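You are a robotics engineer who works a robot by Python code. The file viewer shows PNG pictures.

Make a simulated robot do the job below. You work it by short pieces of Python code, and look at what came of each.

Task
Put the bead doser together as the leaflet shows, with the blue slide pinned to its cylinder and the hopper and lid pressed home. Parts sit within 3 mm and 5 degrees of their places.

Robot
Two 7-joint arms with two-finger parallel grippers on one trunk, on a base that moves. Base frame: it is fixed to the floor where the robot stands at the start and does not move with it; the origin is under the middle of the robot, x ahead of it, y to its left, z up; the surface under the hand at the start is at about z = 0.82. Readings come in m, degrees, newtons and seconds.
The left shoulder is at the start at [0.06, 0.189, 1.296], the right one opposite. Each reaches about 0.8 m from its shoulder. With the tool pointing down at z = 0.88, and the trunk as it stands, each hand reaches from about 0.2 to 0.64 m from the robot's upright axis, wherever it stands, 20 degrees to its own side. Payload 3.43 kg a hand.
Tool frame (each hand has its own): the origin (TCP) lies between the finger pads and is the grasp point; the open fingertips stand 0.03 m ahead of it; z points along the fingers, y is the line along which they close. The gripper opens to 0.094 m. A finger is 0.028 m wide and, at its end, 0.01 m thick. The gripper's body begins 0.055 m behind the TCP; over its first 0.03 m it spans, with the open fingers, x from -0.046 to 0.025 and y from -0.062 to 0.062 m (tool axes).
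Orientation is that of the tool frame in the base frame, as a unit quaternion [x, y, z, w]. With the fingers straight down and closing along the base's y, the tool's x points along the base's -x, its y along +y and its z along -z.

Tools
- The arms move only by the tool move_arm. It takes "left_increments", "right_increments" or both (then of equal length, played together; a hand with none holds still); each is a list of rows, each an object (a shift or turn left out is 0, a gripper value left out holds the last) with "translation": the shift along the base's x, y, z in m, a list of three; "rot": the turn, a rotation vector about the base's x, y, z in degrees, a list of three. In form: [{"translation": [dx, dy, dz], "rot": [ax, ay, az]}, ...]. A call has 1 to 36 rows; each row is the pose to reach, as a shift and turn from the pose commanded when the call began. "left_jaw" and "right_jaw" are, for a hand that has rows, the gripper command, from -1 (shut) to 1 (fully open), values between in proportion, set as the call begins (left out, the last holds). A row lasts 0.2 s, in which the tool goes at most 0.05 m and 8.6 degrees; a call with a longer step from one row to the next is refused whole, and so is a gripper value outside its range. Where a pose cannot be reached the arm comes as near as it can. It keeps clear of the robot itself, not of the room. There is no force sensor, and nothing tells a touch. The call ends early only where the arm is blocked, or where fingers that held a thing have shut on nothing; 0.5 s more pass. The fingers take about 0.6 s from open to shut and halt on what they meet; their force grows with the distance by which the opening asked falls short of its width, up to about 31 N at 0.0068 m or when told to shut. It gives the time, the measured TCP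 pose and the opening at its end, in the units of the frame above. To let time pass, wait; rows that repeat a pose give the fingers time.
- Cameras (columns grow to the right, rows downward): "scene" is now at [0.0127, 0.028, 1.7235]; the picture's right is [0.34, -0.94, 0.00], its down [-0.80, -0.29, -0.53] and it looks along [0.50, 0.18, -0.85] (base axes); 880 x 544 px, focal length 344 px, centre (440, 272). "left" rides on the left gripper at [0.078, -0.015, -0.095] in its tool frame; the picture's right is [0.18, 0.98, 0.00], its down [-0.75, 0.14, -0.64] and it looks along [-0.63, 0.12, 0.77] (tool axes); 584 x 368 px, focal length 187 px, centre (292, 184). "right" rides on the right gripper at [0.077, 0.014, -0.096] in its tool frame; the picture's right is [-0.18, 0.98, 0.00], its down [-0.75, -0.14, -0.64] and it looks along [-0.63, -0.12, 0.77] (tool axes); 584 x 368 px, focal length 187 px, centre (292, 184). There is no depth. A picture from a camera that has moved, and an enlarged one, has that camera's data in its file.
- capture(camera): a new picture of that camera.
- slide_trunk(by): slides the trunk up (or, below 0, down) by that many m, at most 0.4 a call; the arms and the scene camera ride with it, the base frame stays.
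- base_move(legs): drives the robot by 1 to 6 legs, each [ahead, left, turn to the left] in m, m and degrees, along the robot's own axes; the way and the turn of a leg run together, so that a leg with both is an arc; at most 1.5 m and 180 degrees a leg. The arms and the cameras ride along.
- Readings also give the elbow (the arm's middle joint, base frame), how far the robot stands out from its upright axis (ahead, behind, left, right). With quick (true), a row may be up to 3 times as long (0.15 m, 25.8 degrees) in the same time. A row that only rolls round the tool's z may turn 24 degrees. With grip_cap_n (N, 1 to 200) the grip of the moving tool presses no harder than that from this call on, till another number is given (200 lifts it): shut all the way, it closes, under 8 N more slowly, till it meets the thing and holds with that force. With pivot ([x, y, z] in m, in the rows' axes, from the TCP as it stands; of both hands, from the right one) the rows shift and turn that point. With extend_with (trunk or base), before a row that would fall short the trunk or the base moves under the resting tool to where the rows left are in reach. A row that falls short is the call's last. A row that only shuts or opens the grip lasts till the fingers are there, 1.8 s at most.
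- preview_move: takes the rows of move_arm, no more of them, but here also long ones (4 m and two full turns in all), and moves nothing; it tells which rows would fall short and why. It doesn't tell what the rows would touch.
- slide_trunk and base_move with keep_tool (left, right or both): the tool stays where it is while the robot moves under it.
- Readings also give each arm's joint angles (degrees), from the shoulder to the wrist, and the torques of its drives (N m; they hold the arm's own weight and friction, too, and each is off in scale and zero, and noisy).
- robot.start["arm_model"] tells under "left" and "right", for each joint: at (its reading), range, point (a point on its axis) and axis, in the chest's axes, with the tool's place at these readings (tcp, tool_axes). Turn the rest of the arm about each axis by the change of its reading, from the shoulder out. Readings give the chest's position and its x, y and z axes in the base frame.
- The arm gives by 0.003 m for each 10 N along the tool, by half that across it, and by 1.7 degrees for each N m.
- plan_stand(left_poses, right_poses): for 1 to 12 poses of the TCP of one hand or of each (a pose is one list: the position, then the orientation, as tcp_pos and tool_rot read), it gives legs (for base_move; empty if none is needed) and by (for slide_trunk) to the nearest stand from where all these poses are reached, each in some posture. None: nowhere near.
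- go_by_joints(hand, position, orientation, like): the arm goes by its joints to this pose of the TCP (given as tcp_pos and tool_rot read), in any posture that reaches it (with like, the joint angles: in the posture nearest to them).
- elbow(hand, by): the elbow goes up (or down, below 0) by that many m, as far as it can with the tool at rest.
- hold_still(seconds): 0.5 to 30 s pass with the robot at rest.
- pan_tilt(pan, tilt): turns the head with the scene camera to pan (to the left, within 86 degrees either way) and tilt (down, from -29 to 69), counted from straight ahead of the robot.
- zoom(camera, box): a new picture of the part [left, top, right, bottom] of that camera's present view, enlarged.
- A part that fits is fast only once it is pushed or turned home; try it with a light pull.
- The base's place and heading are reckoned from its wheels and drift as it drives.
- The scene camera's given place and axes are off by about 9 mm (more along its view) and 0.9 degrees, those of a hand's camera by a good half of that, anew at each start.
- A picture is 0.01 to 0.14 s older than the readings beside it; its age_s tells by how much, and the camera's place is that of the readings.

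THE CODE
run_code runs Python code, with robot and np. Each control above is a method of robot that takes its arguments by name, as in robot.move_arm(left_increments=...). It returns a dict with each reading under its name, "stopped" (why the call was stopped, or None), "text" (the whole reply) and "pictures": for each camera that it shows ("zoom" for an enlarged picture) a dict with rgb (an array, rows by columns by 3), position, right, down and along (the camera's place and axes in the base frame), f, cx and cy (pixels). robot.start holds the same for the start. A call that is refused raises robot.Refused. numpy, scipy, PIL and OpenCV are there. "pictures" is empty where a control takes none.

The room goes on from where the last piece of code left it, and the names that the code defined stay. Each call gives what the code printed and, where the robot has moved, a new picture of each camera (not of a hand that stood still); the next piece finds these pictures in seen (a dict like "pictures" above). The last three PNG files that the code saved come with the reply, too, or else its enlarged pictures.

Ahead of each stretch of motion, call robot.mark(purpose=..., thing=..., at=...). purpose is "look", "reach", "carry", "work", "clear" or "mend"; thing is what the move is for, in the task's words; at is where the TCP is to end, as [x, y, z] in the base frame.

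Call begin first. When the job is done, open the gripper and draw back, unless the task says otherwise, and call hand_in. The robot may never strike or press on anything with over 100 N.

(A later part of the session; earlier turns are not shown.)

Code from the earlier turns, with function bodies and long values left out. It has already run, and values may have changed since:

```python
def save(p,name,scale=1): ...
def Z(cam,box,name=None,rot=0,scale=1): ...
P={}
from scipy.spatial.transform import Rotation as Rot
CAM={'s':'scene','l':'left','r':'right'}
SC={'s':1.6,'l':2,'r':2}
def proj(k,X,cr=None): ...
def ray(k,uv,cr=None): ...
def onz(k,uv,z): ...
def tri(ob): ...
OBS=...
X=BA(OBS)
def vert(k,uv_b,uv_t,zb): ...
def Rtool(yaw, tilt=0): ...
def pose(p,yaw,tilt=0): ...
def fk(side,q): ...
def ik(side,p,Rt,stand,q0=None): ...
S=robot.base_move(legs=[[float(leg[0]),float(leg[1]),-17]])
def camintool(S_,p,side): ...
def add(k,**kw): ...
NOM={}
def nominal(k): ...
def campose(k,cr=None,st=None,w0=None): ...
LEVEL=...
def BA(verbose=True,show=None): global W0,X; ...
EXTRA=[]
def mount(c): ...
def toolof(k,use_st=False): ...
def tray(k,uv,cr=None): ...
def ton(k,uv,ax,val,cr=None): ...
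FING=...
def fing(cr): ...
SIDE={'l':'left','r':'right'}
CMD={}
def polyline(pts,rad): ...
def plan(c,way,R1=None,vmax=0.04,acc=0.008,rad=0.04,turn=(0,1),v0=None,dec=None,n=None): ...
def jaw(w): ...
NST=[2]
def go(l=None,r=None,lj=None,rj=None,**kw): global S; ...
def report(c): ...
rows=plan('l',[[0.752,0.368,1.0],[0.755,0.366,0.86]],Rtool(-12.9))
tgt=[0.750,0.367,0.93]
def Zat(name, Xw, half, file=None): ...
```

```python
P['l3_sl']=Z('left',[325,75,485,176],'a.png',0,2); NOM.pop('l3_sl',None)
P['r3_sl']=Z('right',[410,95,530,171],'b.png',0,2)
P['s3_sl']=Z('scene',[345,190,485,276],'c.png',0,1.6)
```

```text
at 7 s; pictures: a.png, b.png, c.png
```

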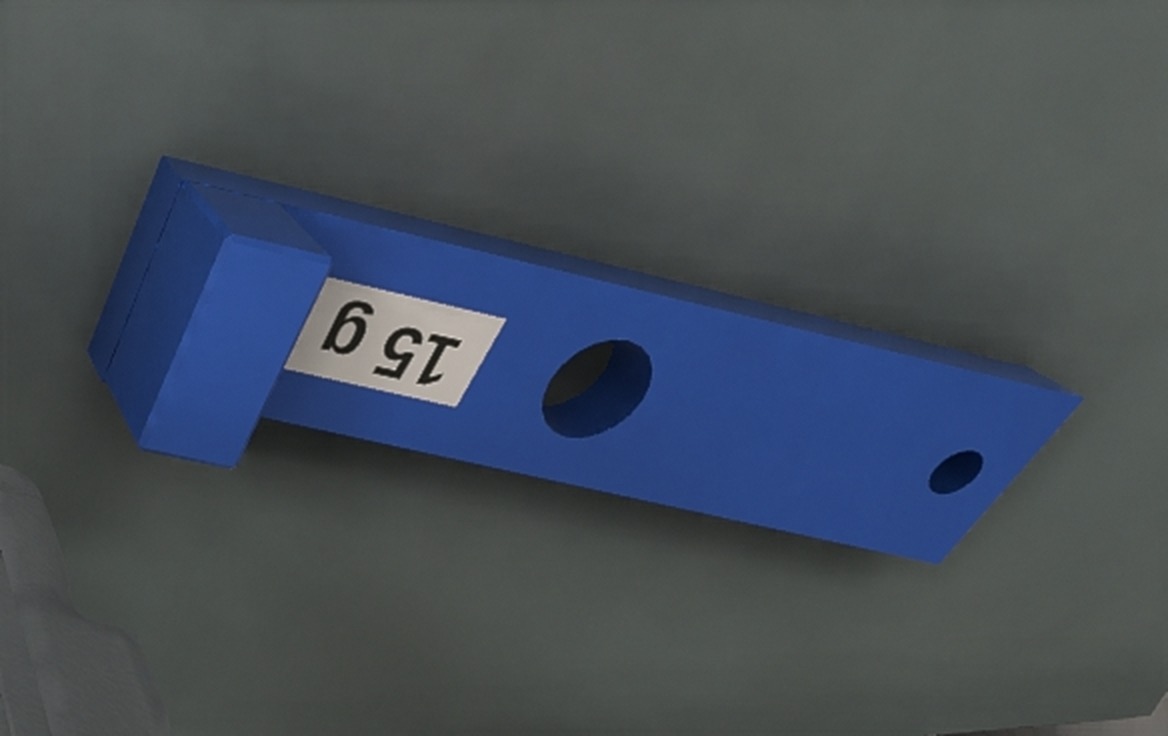

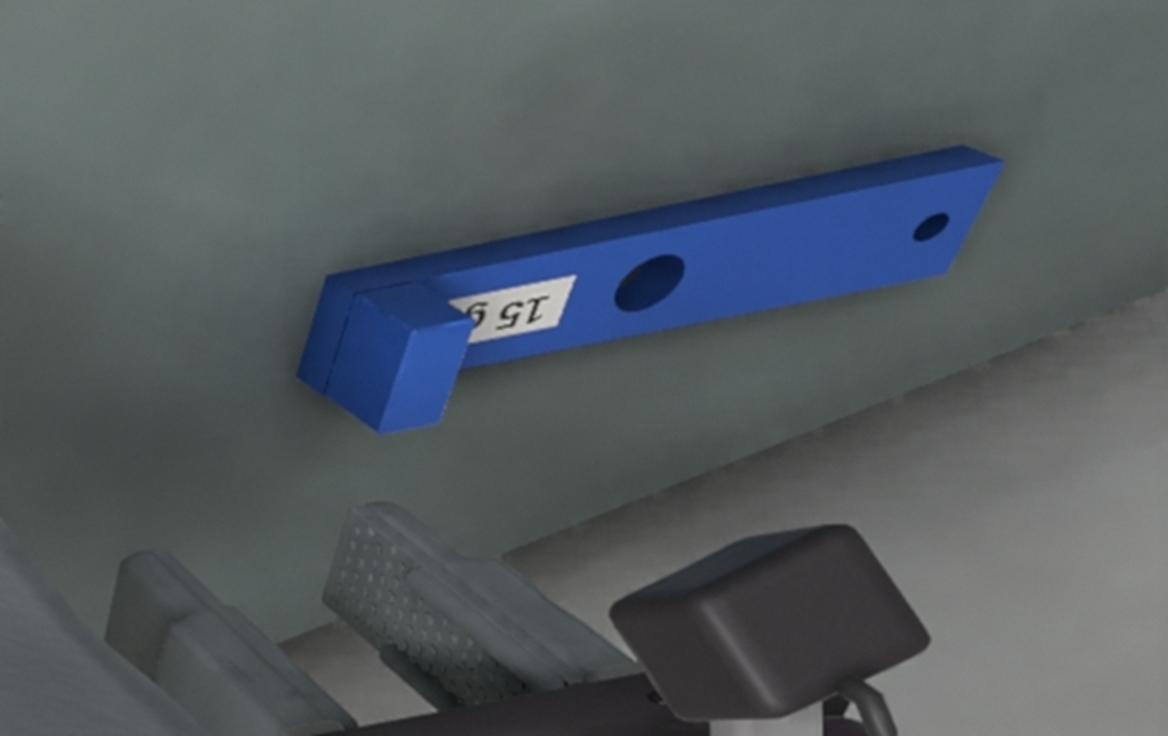

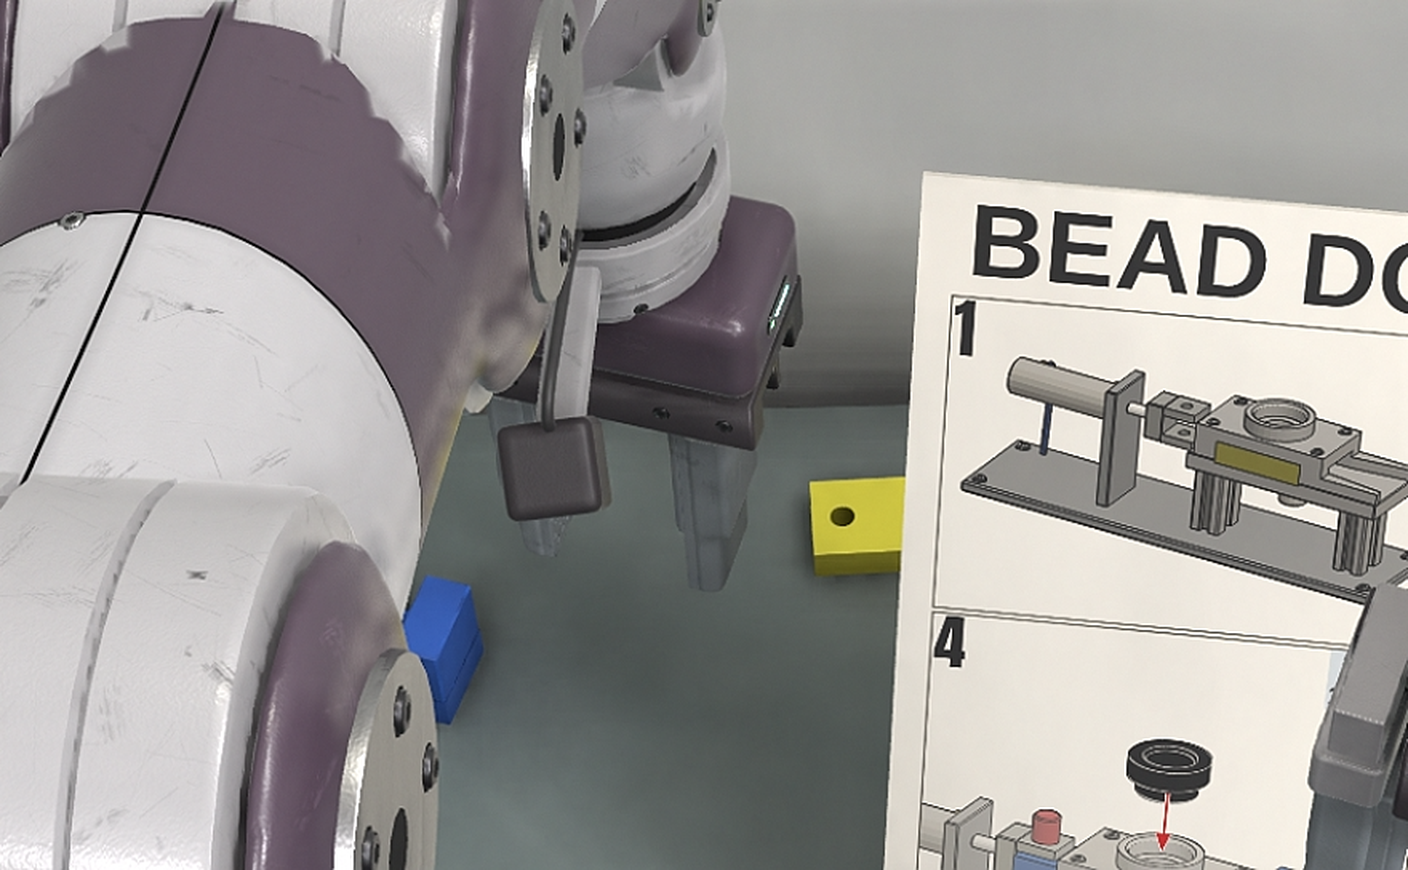

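```python
add('l3_sl',n_hole=(957,472),n_big=(598,389),n_tn=(1083,399),n_tf=(939,565),n_tnb=(1026,367),n_enb=(163,155),n_efb=(88,352),n_a=(227,233),n_b=(138,450),n_c=(235,469),n_d=(332,257),n_lab1=(507,318),n_lab2=(457,408),f3a=(0,0))
OBS.pop('f3a')
add('r3_sl',n_hole=(931,227),n_big=(650,283),n_tn=(1005,161),n_tf=(947,273),n_tnb=(963,145),n_enb=(327,275),n_efb=(296,376),n_a=(411,331),n_b=(379,434),n_c=(440,423),n_d=(475,319),n_lab1=(577,275),n_lab2=(558,327))
add('s3_sl',n_enb=(448,724),n_efb=(484,649),n_b=(471,585),n_c=(426,576),y_hole=(842,516),y_tn=(813,553),y_tf=(810,480))
add('l2_sl',y_tn=(206,471),y_tf=(248,549))
LEVEL[4]+=['n_tnb','n_enb','n_efb']; LEVEL[6]+=['n_hole','n_big','n_tn','n_tf','n_lab1','n_lab2','y_tn','y_tf']; LEVEL[7]+=['n_a','n_b','n_c','n_d']
P['l3_cor']=Z('left',[420,110,540,186],'a.png',0,2)
P['l3_y']=Z('left',[120,105,280,206],'b.png',0,2)
P['l3_f']=Z('left',[235,115,345,184],'c.png',0,2)
BA(show=[n for n in OBS if n[:2] in('n_','y_')]+['clev','h_nm_b'])
```

```text
s [-0.17 -6.97 -1.36] [0.01 0.46 0.31] sd [1.07 1.02 0.9 ] [0.08 0.08 0.09]
l [3.21 6.87 2.93] [0.09 0.2  0.05] sd [0.28 0.31 0.47] [0.1  0.08 0.08]
r [-2.79  2.29  8.3 ] [-0.28  0.5  -0.04] sd [0.28 0.28 0.44] [0.09 0.08 0.08]
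W0 [-0.0014 -0.0049 -0.0007] cost 117.58207103170102
l2 [-0.15  0.08 -0.15] [-0.01 -0.01  0.01]
l3 [ 0.52  0.02 -0.03] [-0.01 -0.04  0.03]
r [-0.05  0.42 -0.22] [-0.03  0.    0.07]
r2 [-0.16 -0.11  0.35] [ 0.02 -0.05 -0.04]
r3 [-0.25  0.08 -0.1 ] [0.04 0.08 0.01]
s [-0.1   0.04  0.05] [0.02 0.   0.  ]
s2 [ 0.12 -0.04 -0.02] [ 0.01 -0.   -0.02]
s3 [-0.01 -0.02 -0.  ] [-0.03  0.    0.02]
clev [0.4131 0.3943 0.9057] s_dos 1.5
h_nm_b [0.5334 0.4326 0.8163] l2_hold 2.1
y_hole [0.8131 0.3077 0.8282] s3_sl 0.9
n_hole [0.7853 0.5596 0.8282] r3_sl 0.8
n_big [0.7686 0.4968 0.8282] r3_sl 0.4
n_tn [0.7736 0.573  0.8282] r3_sl 0.7
n_tf [0.8026 0.5656 0.8282] r3_sl 1.3
n_tnb [0.7734 0.5728 0.8162] r3_sl 0.9
n_enb [0.7349 0.4281 0.8163] s3_sl 1.7
n_efb [0.764  0.4203 0.8163] r3_sl 1.2
n_a [0.7351 0.4279 0.8511] r3_sl 1.3
n_b [0.7643 0.4207 0.8511] r3_sl 1.2
n_c [0.7678 0.4349 0.8511] s3_sl 1.3
n_d [0.7387 0.4419 0.8512] r3_sl 1.8
n_lab1 [0.7568 0.4794 0.8283] r3_sl 0.6
n_lab2 [0.7708 0.4759 0.8283] r3_sl 1.2
y_tn [0.7976 0.3159 0.8283] l2_sl 0.4
y_tf [0.8271 0.3186 0.8282] s3_sl 0.1
at 7 s; pictures: a.png, b.png, c.png
```

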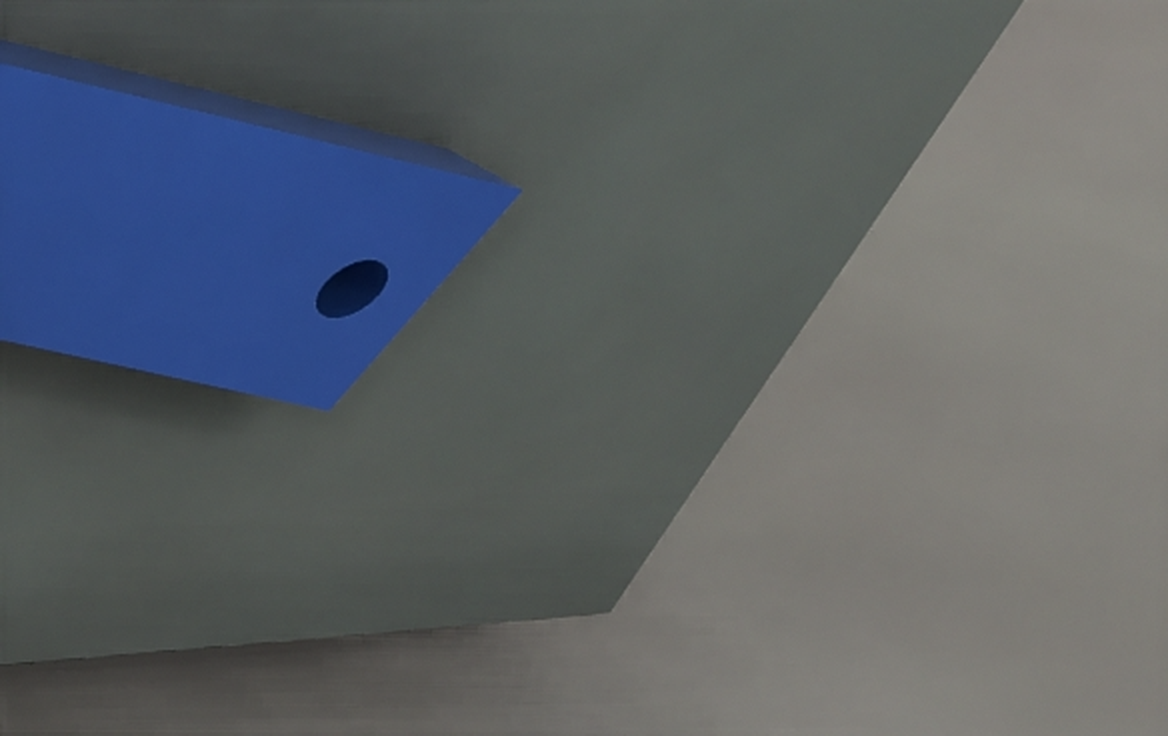

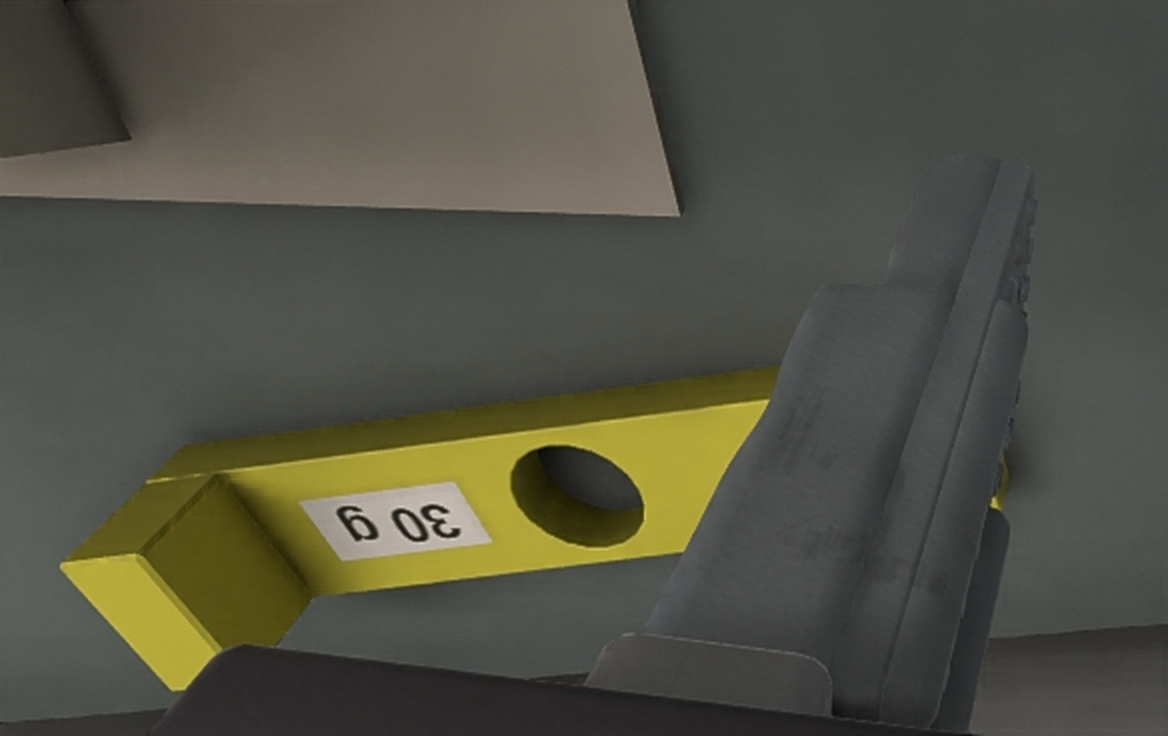

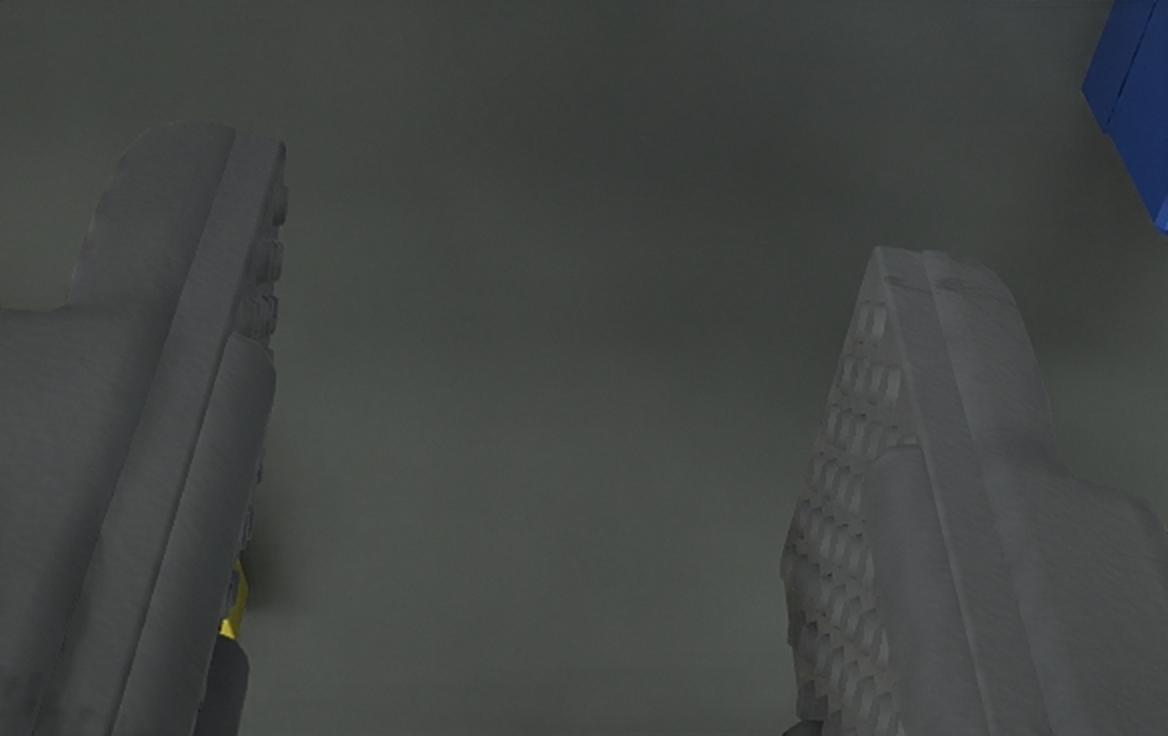

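```python
for uv in [(286,142),(877,246),(779,570)]: print(ton('l3_f',uv,2,0.03))
for k,uv,xy in FING: print(k,ton(k,uv,2,0.03),xy)
for k,uv in [('l2_fa',(573,80)),('l2_fb',(476,72)),('l3_f',(237,132)),('l3_f',(921,251))]: print(k,ton(k,uv,2,0.03))
t,R=toolof('l3_f',True)
for q in [(.014,.02,.03),(-.014,.02,.03),(.014,-.02,.03)]: print(proj('r3_sl',t+R@np.array(q)),proj('s3_sl',t+R@np.array(q)))
print(R.T@(tri({'l3_f':(877,246),'r3_sl':(352,507)})-t),R.T@(tri({'l3_f':(779,570),'r3_sl':(322,597)})-t))
print(onz('l3_cor',(611,611),0.8163),onz('s2_fl',(961,458),0.8163),onz('l2_fb',(280,352),0.8163))
H=np.mean([X[n] for n in('n_a','n_b','n_c','n_d')],0); tip=(X['n_tn']+X['n_tf'])/2; d=tip-H; print(H,tip,np.degrees(np.arctan2(-d[0],d[1])),np.linalg.norm(d[:2]))
```

```text
[ 0.0135 -0.0205  0.03  ]
[0.0136 0.0204 0.03  ]
[-0.0143  0.0204  0.03  ]
l2_fa [ 0.0137 -0.0471  0.03  ] (0.014, -0.047)
l2_fb [0.0137 0.0468 0.03  ] (0.014, 0.047)
l2_fb [-0.0135  0.0471  0.03  ] (-0.014, 0.047)
r2_fa [ 0.0136 -0.0472  0.03  ] (0.014, -0.047)
r2_fa [-0.0135 -0.0472  0.03  ] (-0.014, -0.047)
r2_fb [0.0137 0.0473 0.03  ] (0.014, 0.047)
r2_fb [-0.0133  0.0472  0.03  ] (-0.014, 0.047)
l2_fa [ 0.0137 -0.0504  0.03  ]
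l2_fb [0.014  0.0504 0.03  ]
l3_f [ 0.0136 -0.0237  0.03  ]
l3_f [0.0138 0.0235 0.03  ]
[354.9551 508.6228] [555.7654 556.6582]
[325.8178 604.5839] [585.5538 484.2699]
[174.6933 545.927 ] [684.9267 585.6833]
[0.0125 0.0211 0.0326] [-0.0157  0.0214  0.0338]
[0.8462 0.6358 0.8163] [0.8467 0.6377 0.8163] [0.8469 0.6367 0.8163]
[0.7515 0.4314 0.8512] [0.7881 0.5693 0.8282] -14.865667152598842 0.1427306633488607
at 7 s; pictures: none, as the robot has not moved
```

```python
g=.0476; h=.0138
FING=[('l2_fa',(611,87),(h,-g)),('l2_fb',(440,69),(h,g)),('l2_fb',(346,291),(-h,g)),('l3_f',(286,142),(h,-.0206)),('l3_f',(877,246),(h,.0206)),
      ('r2_fa',(635,96),(h,-g)),('r2_fa',(738,322),(-h,-g)),('r2_fb',(435,94),(h,g)),('r2_fb',(419,358),(-h,g))]
add('l3_cor',tcor=(611,611)); add('s2_fl',tcor=(962,458)); add('l2_fb',tcor=(280,352)); LEVEL[4]+=['tcor']
add('l3_f',f3a=(877,246)); add('r3_sl',f3a=(353,507))
BA(show=[n for n in OBS if n[:2] in('n_',)]+['clev','h_nm_b','tcor','f3a'])
t,R=toolof('l3_f',True); print(R.T@(X['f3a']-t),t)
H=np.mean([X[n] for n in('n_a','n_b','n_c','n_d')],0); tip=(X['n_tn']+X['n_tf'])/2; d=tip-H; print(H,tip,np.degrees(np.arctan2(-d[0],d[1])),np.linalg.norm(d[:2]))
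```

```text
s [-0.64 -7.06 -2.62] [0.02 0.47 0.33] sd [1.04 0.99 0.89] [0.08 0.08 0.09]
l [3.24 7.12 1.48] [0.06 0.21 0.06] sd [0.25 0.27 0.43] [0.09 0.08 0.07]
r [-2.86  2.61  6.83] [-0.27  0.5  -0.02] sd [0.26 0.25 0.41] [0.09 0.08 0.07]
W0 [-0.0013 -0.0046 -0.0007] cost 112.83754376811387
l2 [-0.12  0.04 -0.18] [-0.02  0.01  0.01]
l3 [0.47 0.16 0.  ] [ 0.04 -0.08  0.03]
r [-0.08  0.42 -0.25] [-0.04 -0.    0.07]
r2 [-0.16 -0.13  0.33] [ 0.01 -0.06 -0.05]
r3 [-0.25 -0.02 -0.04] [0.05 0.07 0.01]
s [-0.1   0.02  0.05] [0.02 0.   0.01]
s2 [ 0.14 -0.03 -0.05] [-0.   -0.   -0.02]
s3 [-0.02 -0.02  0.02] [-0.02  0.    0.01]
clev [0.4125 0.3945 0.9072] s_dos 1.5
h_nm_b [0.5328 0.4327 0.8178] l2_hold 2.1
n_hole [0.7848 0.56   0.8298] r3_sl 0.9
n_big [0.768  0.4972 0.8298] r3_sl 0.5
n_tn [0.7731 0.5735 0.8297] r3_sl 0.7
n_tf [0.8022 0.566  0.8297] r3_sl 1.3
n_tnb [0.773  0.5733 0.8177] r3_sl 0.7
n_enb [0.7344 0.4284 0.8178] s3_sl 1.4
n_efb [0.7635 0.4207 0.8177] r3_sl 1.1
n_a [0.7345 0.4283 0.8527] r3_sl 1.4
n_b [0.7637 0.421  0.8527] r3_sl 1.1
n_c [0.7672 0.4352 0.8527] s3_sl 1.3
n_d [0.7381 0.4423 0.8528] r3_sl 2.0
n_lab1 [0.7562 0.4798 0.8298] r3_sl 0.6
n_lab2 [0.7702 0.4763 0.8299] r3_sl 1.3
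tcor [0.8461 0.6368 0.8176] s2_fl 1.4
f3a [0.7399 0.3877 0.9013] r3_sl 1.0
[0.0135 0.0208 0.0304] [0.7484 0.3643 0.9316]
[0.7509 0.4317 0.8527] [0.7876 0.5697 0.8297] -14.901192023390283 0.14284827164238018
at 7 s; pictures: none, as the robot has not moved
```

```python
def rebase(c,w=0.25):
    # take the measured pose (mostly from the camera's data) as the present command
    k=f'{c}{NST[0]}_all'; t,R=toolof(k,True); sd=SIDE[c]; R=Rot.from_matrix(R)
    dR=(Rot.from_quat(S[sd+'_tool_rot'])*R.inv()).as_rotvec()
    CMD[c]=(t*(1-w)+w*np.array(S[sd+'_tcp_pos']),Rot.from_rotvec(dR*w)*R)
rebase('l')
tgt=[H[0],H[1],0.863]
robot.mark(purpose='reach',thing='blue slide',at=[float(x) for x in tgt])
go(l=plan('l',[[H[0],H[1],0.915],tgt],Rtool(-14.9),acc=0.006,dec=0.003,rad=0.025))
Zat('l4_sl',X['n_big'],150,'a.png')
for n in ['n_hole','n_big','n_tn','n_tf','n_tnb','n_enb','n_a','n_b','n_c','n_d','n_lab1','n_lab2']: print(n,proj('l4_sl',X[n]).round())
P['r4_sl']=Z('right',[410,95,530,171],'b.png',0,2)
```

```text
station 4 rows 11 t 9.2 stopped None trunk [-0.868, 0.122]
  l cmd [0.7509 0.4317 0.863 ] cam-cmd mm [-1.6  2.3  0.4] read-cmd [0.5 0.9 0.6] gap 0.04
    yaw,ry,rx cmd [-14.9   0.   -0. ] cam [-14.39  -0.01  -0.1 ] read [-14.36  -0.11  -0.01]
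    q [22.1, 91.7, 8.7, 32.4, 0.1, 47.0, -18.8] tau [0.13, -18.68, -9.18, -3.26, -0.14, -0.02, 0.16]
n_hole [849. 416.]
n_big [583. 369.]
n_tn [935. 369.]
n_tf [845. 471.]
n_tnb [900. 340.]
n_enb [253. 216.]
n_a [241. 299.]
n_b [222. 437.]
n_c [296. 448.]
n_d [326. 313.]
n_lab1 [508. 326.]
n_lab2 [485. 383.]
at 9 s; pictures: scene, left, a.png, b.png
```

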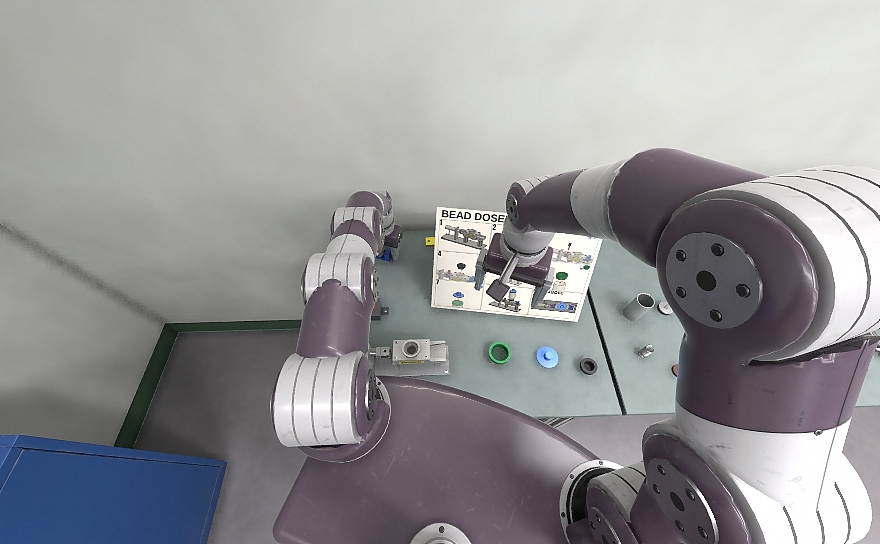

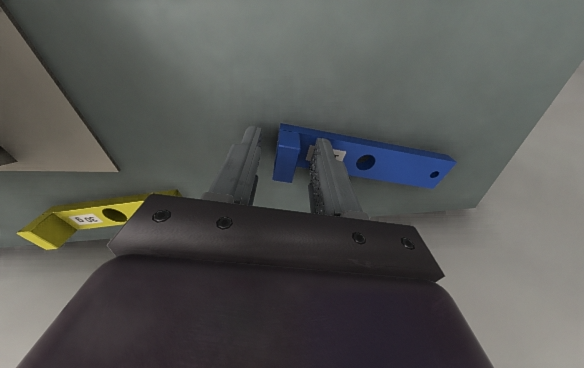

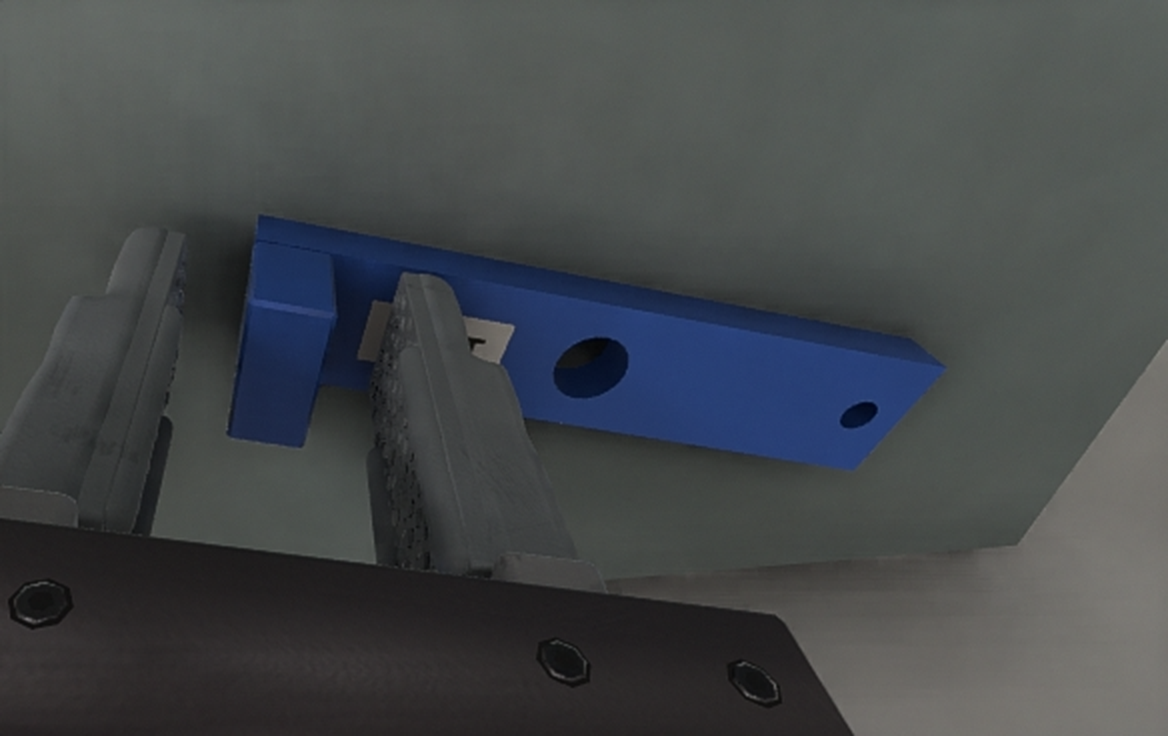

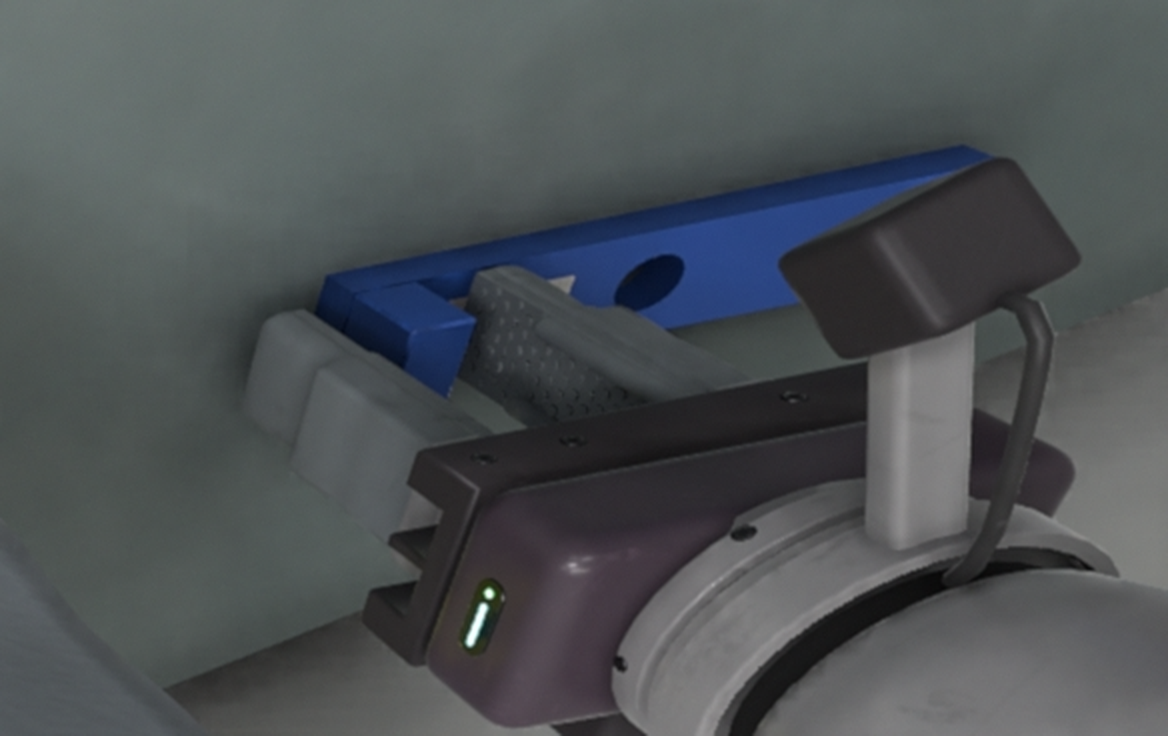

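```python
SN=np.array([.0009]*3+[np.radians(.12)]*3)
ob=dict(n_hole=(859,414.5),n_big=(592,368),n_tn=(945,367),n_tf=(855,470),n_tnb=(910,338),n_enb=(259,214),n_b=(227,436),n_c=(303,447),n_lab1=(516,325))
add('l4_sl',**ob,tcor=(1018,545),f4a=(403,272))
add('r4_sl',f4a=(478,271),n_enb=(327,275),n_tnb=(963,145),n_big=(650,283),n_a=(411,331),n_d=(475,319))
BA(show=['n_hole','n_enb','clev','h_nm_b','tcor','f4a'])
t,R=toolof('l4_sl',True); print('tool',t,(Rot.from_matrix(R)*Rtool(0).inv()).as_euler('zyx',degrees=True),R.T@(X['f4a']-t))
H=np.mean([X[n] for n in('n_a','n_b','n_c','n_d')],0); tip=(X['n_tn']+X['n_tf'])/2; d=tip-H; yaw=np.degrees(np.arctan2(-d[0],d[1]))
print('handle top in tool',R.T@(H-t),'tip',R.T@(tip-t),yaw)
Rs=Rot.from_euler('z',yaw,degrees=True).as_matrix(); O=np.array([H[0],H[1],X['n_enb'][2]])
SL={n:Rs.T@(X[n]-O) for n in X if n[:2]=='n_'}
for n in SL: print(n,SL[n]*1000)
print(P['r2_sl']['position'],P['r3_sl']['position'],P['r4_sl']['position'])
```

```text
s [-0.14 -6.36 -1.95] [0.07 0.41 0.31] sd [1.36 1.32 1.38] [0.1  0.11 0.12]
l [3.02 7.08 1.32] [0.04 0.29 0.07] sd [0.3  0.32 0.46] [0.11 0.1  0.09]
r [-2.97  2.57  6.95] [-0.29  0.55 -0.03] sd [0.3  0.29 0.42] [0.1  0.1  0.08]
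W0 [-0.001  -0.0044 -0.0007] cost 111.30658379311426
l4 [ 0.59 -0.73 -0.25] [-0.04  0.   -0.07]
r [-0.24  0.84 -0.45] [-0.05 -0.03  0.07]
r2 [-0.17  0.19  0.59] [ 0.01 -0.05 -0.04]
r3 [-0.53 -0.12  0.08] [0.07 0.04 0.03]
r4 [-0.33  0.33 -0.17] [0.03 0.04 0.03]
s [-0.13  0.15 -0.02] [ 0. -0. -0.]
s2 [ 0.26 -0.13  0.03] [ 0.01  0.   -0.02]
s3 [-0.04 -0.03  0.11] [-0.02 -0.    0.01]
clev [0.4125 0.3946 0.9077] s_dos 1.5
h_nm_b [0.5326 0.433  0.8185] l2_hold 2.1
n_hole [0.7845 0.5605 0.8305] r3_sl 0.8
n_enb [0.7343 0.4289 0.8185] s3_sl 1.3
tcor [0.8457 0.6373 0.8185] s2_fl 1.0
f4a [0.7423 0.4567 0.8315] r4_sl 1.2
tool [0.7499 0.4331 0.8632] [-14.4559  -0.0074  -0.1361] [0.0133 0.021  0.0316]
handle top in tool [-0.001  -0.0008  0.0097] tip [-0.002   0.1422  0.0324] -14.842481274512581
n_hole [ -0.2181 132.8184  12.0235]
n_big [-0.2191 67.8046 11.9387]
n_tn [-14.98   142.7208  11.9401]
n_tf [ 14.98   143.146   11.9135]
n_tnb [-15.051  142.6737  -0.0738]
n_enb [-15.0695  -7.252    0.    ]
n_efb [15.0296 -7.2898 -0.0503]
n_a [-14.8682  -7.5173  34.9045]
n_b [15.0017 -7.046  34.9225]
n_c [14.8464  7.6241 34.8766]
n_d [-14.9798   6.9391  35.0835]
n_lab1 [-7.136  47.8999 12.0343]
n_lab2 [ 7.2349 48.0975 12.0734]
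[0.3746 0.1764 1.2933] [0.3744 0.1747 1.2942] [0.3744 0.1748 1.2942]
at 9 s; pictures: none, as the robot has not moved
```

```python
robot.mark(purpose='reach',thing='blue slide',at=[float(x) for x in CMD['l'][0]])
go(l=[dict(translation=[0,0,0])],lj=-1)
Zat('l5_sl',X['n_big'],150,'a.png')
for n,v in [('hop',tri({'l2_hold':(636,458),'s2_hold':(373,571),'s_hold':(292,428),'l_hold':(718,517),'r_hold':(874,303)}))]: print(n,v)
for n in ['ring','lid','sieve','pin','fl_f','rail_n_in','rail_f_in','tp_nm','tp_fm','tp_np','tp_fp','clev']: print(n,X[n])
```

```text
station 5 rows 1 t 10.0 stopped None trunk [-0.868, 0.122]
  l cmd [0.7509 0.4317 0.863 ] cam-cmd mm [-1.1  1.2  0.7] read-cmd [-0.7  1.9  0.9] gap 0.0141
    yaw,ry,rx cmd [-14.9   0.   -0. ] cam [-14.42  -0.07  -0.11] read [-14.36  -0.11  -0.01]
    q [22.1, 91.7, 8.7, 32.4, 0.1, 47.1, -18.8] tau [0.73, -17.26, -9.06, -3.16, -0.15, 0.14, 0.16]
hop [0.5541 0.5111 0.9356]
ring [ 0.4139 -0.1306  0.84  ]
lid [ 0.438  -0.0289  0.845 ]
sieve [0.4409 0.1008 0.8416]
pin [0.5588 0.4533 0.8657]
fl_f [0.4428 0.2461 0.8893]
rail_n_in [0.4015 0.2432 0.896 ]
rail_f_in [0.4434 0.246  0.896 ]
tp_nm [0.394  0.2831 0.9107]
tp_fm [0.4454 0.2866 0.9109]
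tp_np [0.3882 0.3726 0.9112]
tp_fp [0.4394 0.376  0.9113]
clev [0.4125 0.3946 0.9077]
at 10 s; pictures: scene, left, a.png
```

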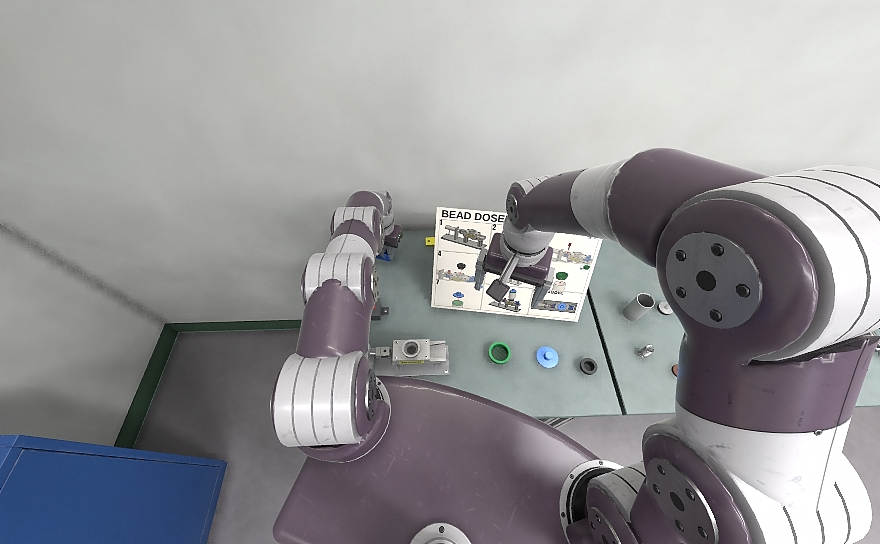

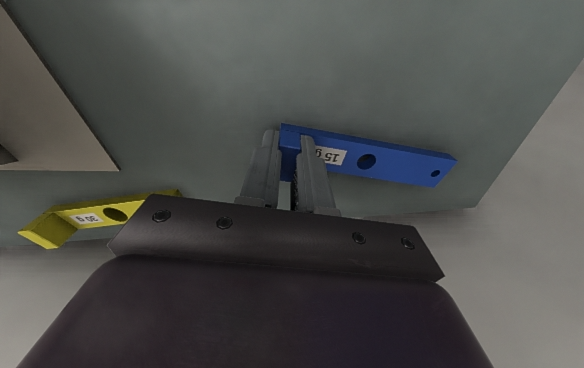

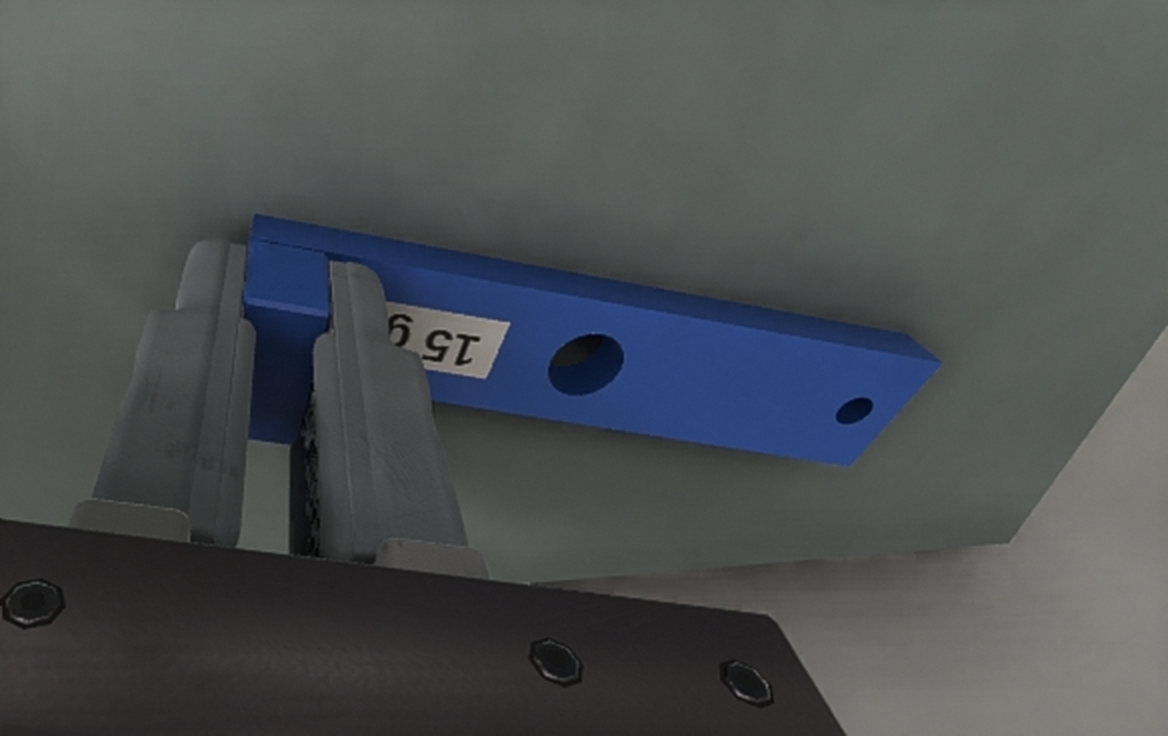

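```python
ax=((X['tp_np']+X['tp_fp'])-(X['tp_nm']+X['tp_fm']))/2; ax2=X['bs_np']-X['bs_nm']; ent=(X['rail_n_in']+X['rail_f_in']+X['rail_n_out']+X['rail_f_out'])/4; ax3=X['clev']-ent
print([np.degrees(np.arctan2(-a[0],a[1])) for a in (ax,ax2,ax3)])
DY=3.8; A=np.array([-np.sin(np.radians(DY)),np.cos(np.radians(DY)),0])
CMD['l']=(CMD['l'][0]+np.array([-0.0008,0.0008,0.0004]),Rot.from_euler('z',0.25,degrees=True)*CMD['l'][1])
tgt=ent-A*(0.143-0.012); tgt[2]=0.95; print(tgt)
lr=plan('l',[[0.748,0.433,0.95],[0.62,0.40,1.035],[0.50,0.28,1.035],[tgt[0],tgt[1],1.005],tgt],Rtool(DY),turn=(0.1,0.8),rad=0.06,acc=0.007,dec=0.005)
rr=plan('r',[[0.414,-0.125,1.05],[0.414,-0.131,0.92]],Rtool(0),rad=0.08)
print(len(lr),len(rr))
pv=robot.preview_move(left_increments=lr,right_increments=rr+[rr[-1]]*(len(lr)-len(rr)))['text']; print(pv)
if 'every row is in reach' in pv:
    robot.mark(purpose='carry',thing='blue slide',at=tgt.tolist())
    go(l=lr,r=rr,rj=jaw(0.066))
    P['l6_sl']=Z('left',[250,85,550,274],'a.png',0,2)
    P['l6_ch']=Z('left',[405,130,545,218],'b.png',0,2)
    P['s6_dos']=Z('scene',[365,305,505,391],'c.png',0,1.6)
```

```text
[np.float64(3.7943784165780468), np.float64(3.8376307795745728), np.float64(3.7909914760715697)]
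[0.4311 0.1139 0.95  ]
23 16
every row is in reach
station 6 rows 23 t 15.6 stopped None trunk [-0.868, 0.122]
  l cmd [0.4311 0.1139 0.95  ] cam-cmd mm [ 0.1 -0.5 -1.3] read-cmd [ 1.3 -0.  -1. ] gap 0.0141
    yaw,ry,rx cmd [ 3.8  0.  -0. ] cam [ 3.83 -0.22  0.03] read [ 3.9  -0.23  0.12]
    q [-35.0, 37.7, 43.0, 87.8, -1.0, 11.4, 57.6] tau [0.28, -13.35, -7.41, -1.01, -0.23, 0.02, 0.24]
  r cmd [ 0.414 -0.131  0.92 ] cam-cmd mm [-1.4 -0.6  0.9] read-cmd [-2.2 -0.9  1.9] gap 0.066
    yaw,ry,rx cmd [0. 0. 0.] cam [-0.05  0.02  0.24] read [-0.11  0.11  0.11]
    q [10.4, 49.2, 30.6, 94.1, 1.4, 6.1, -29.4] tau [-0.1, -9.98, -4.87, -1.2, -0.03, 0.1, -0.06]
at 16 s; pictures: scene, right, left, a.png, b.png, c.png
```

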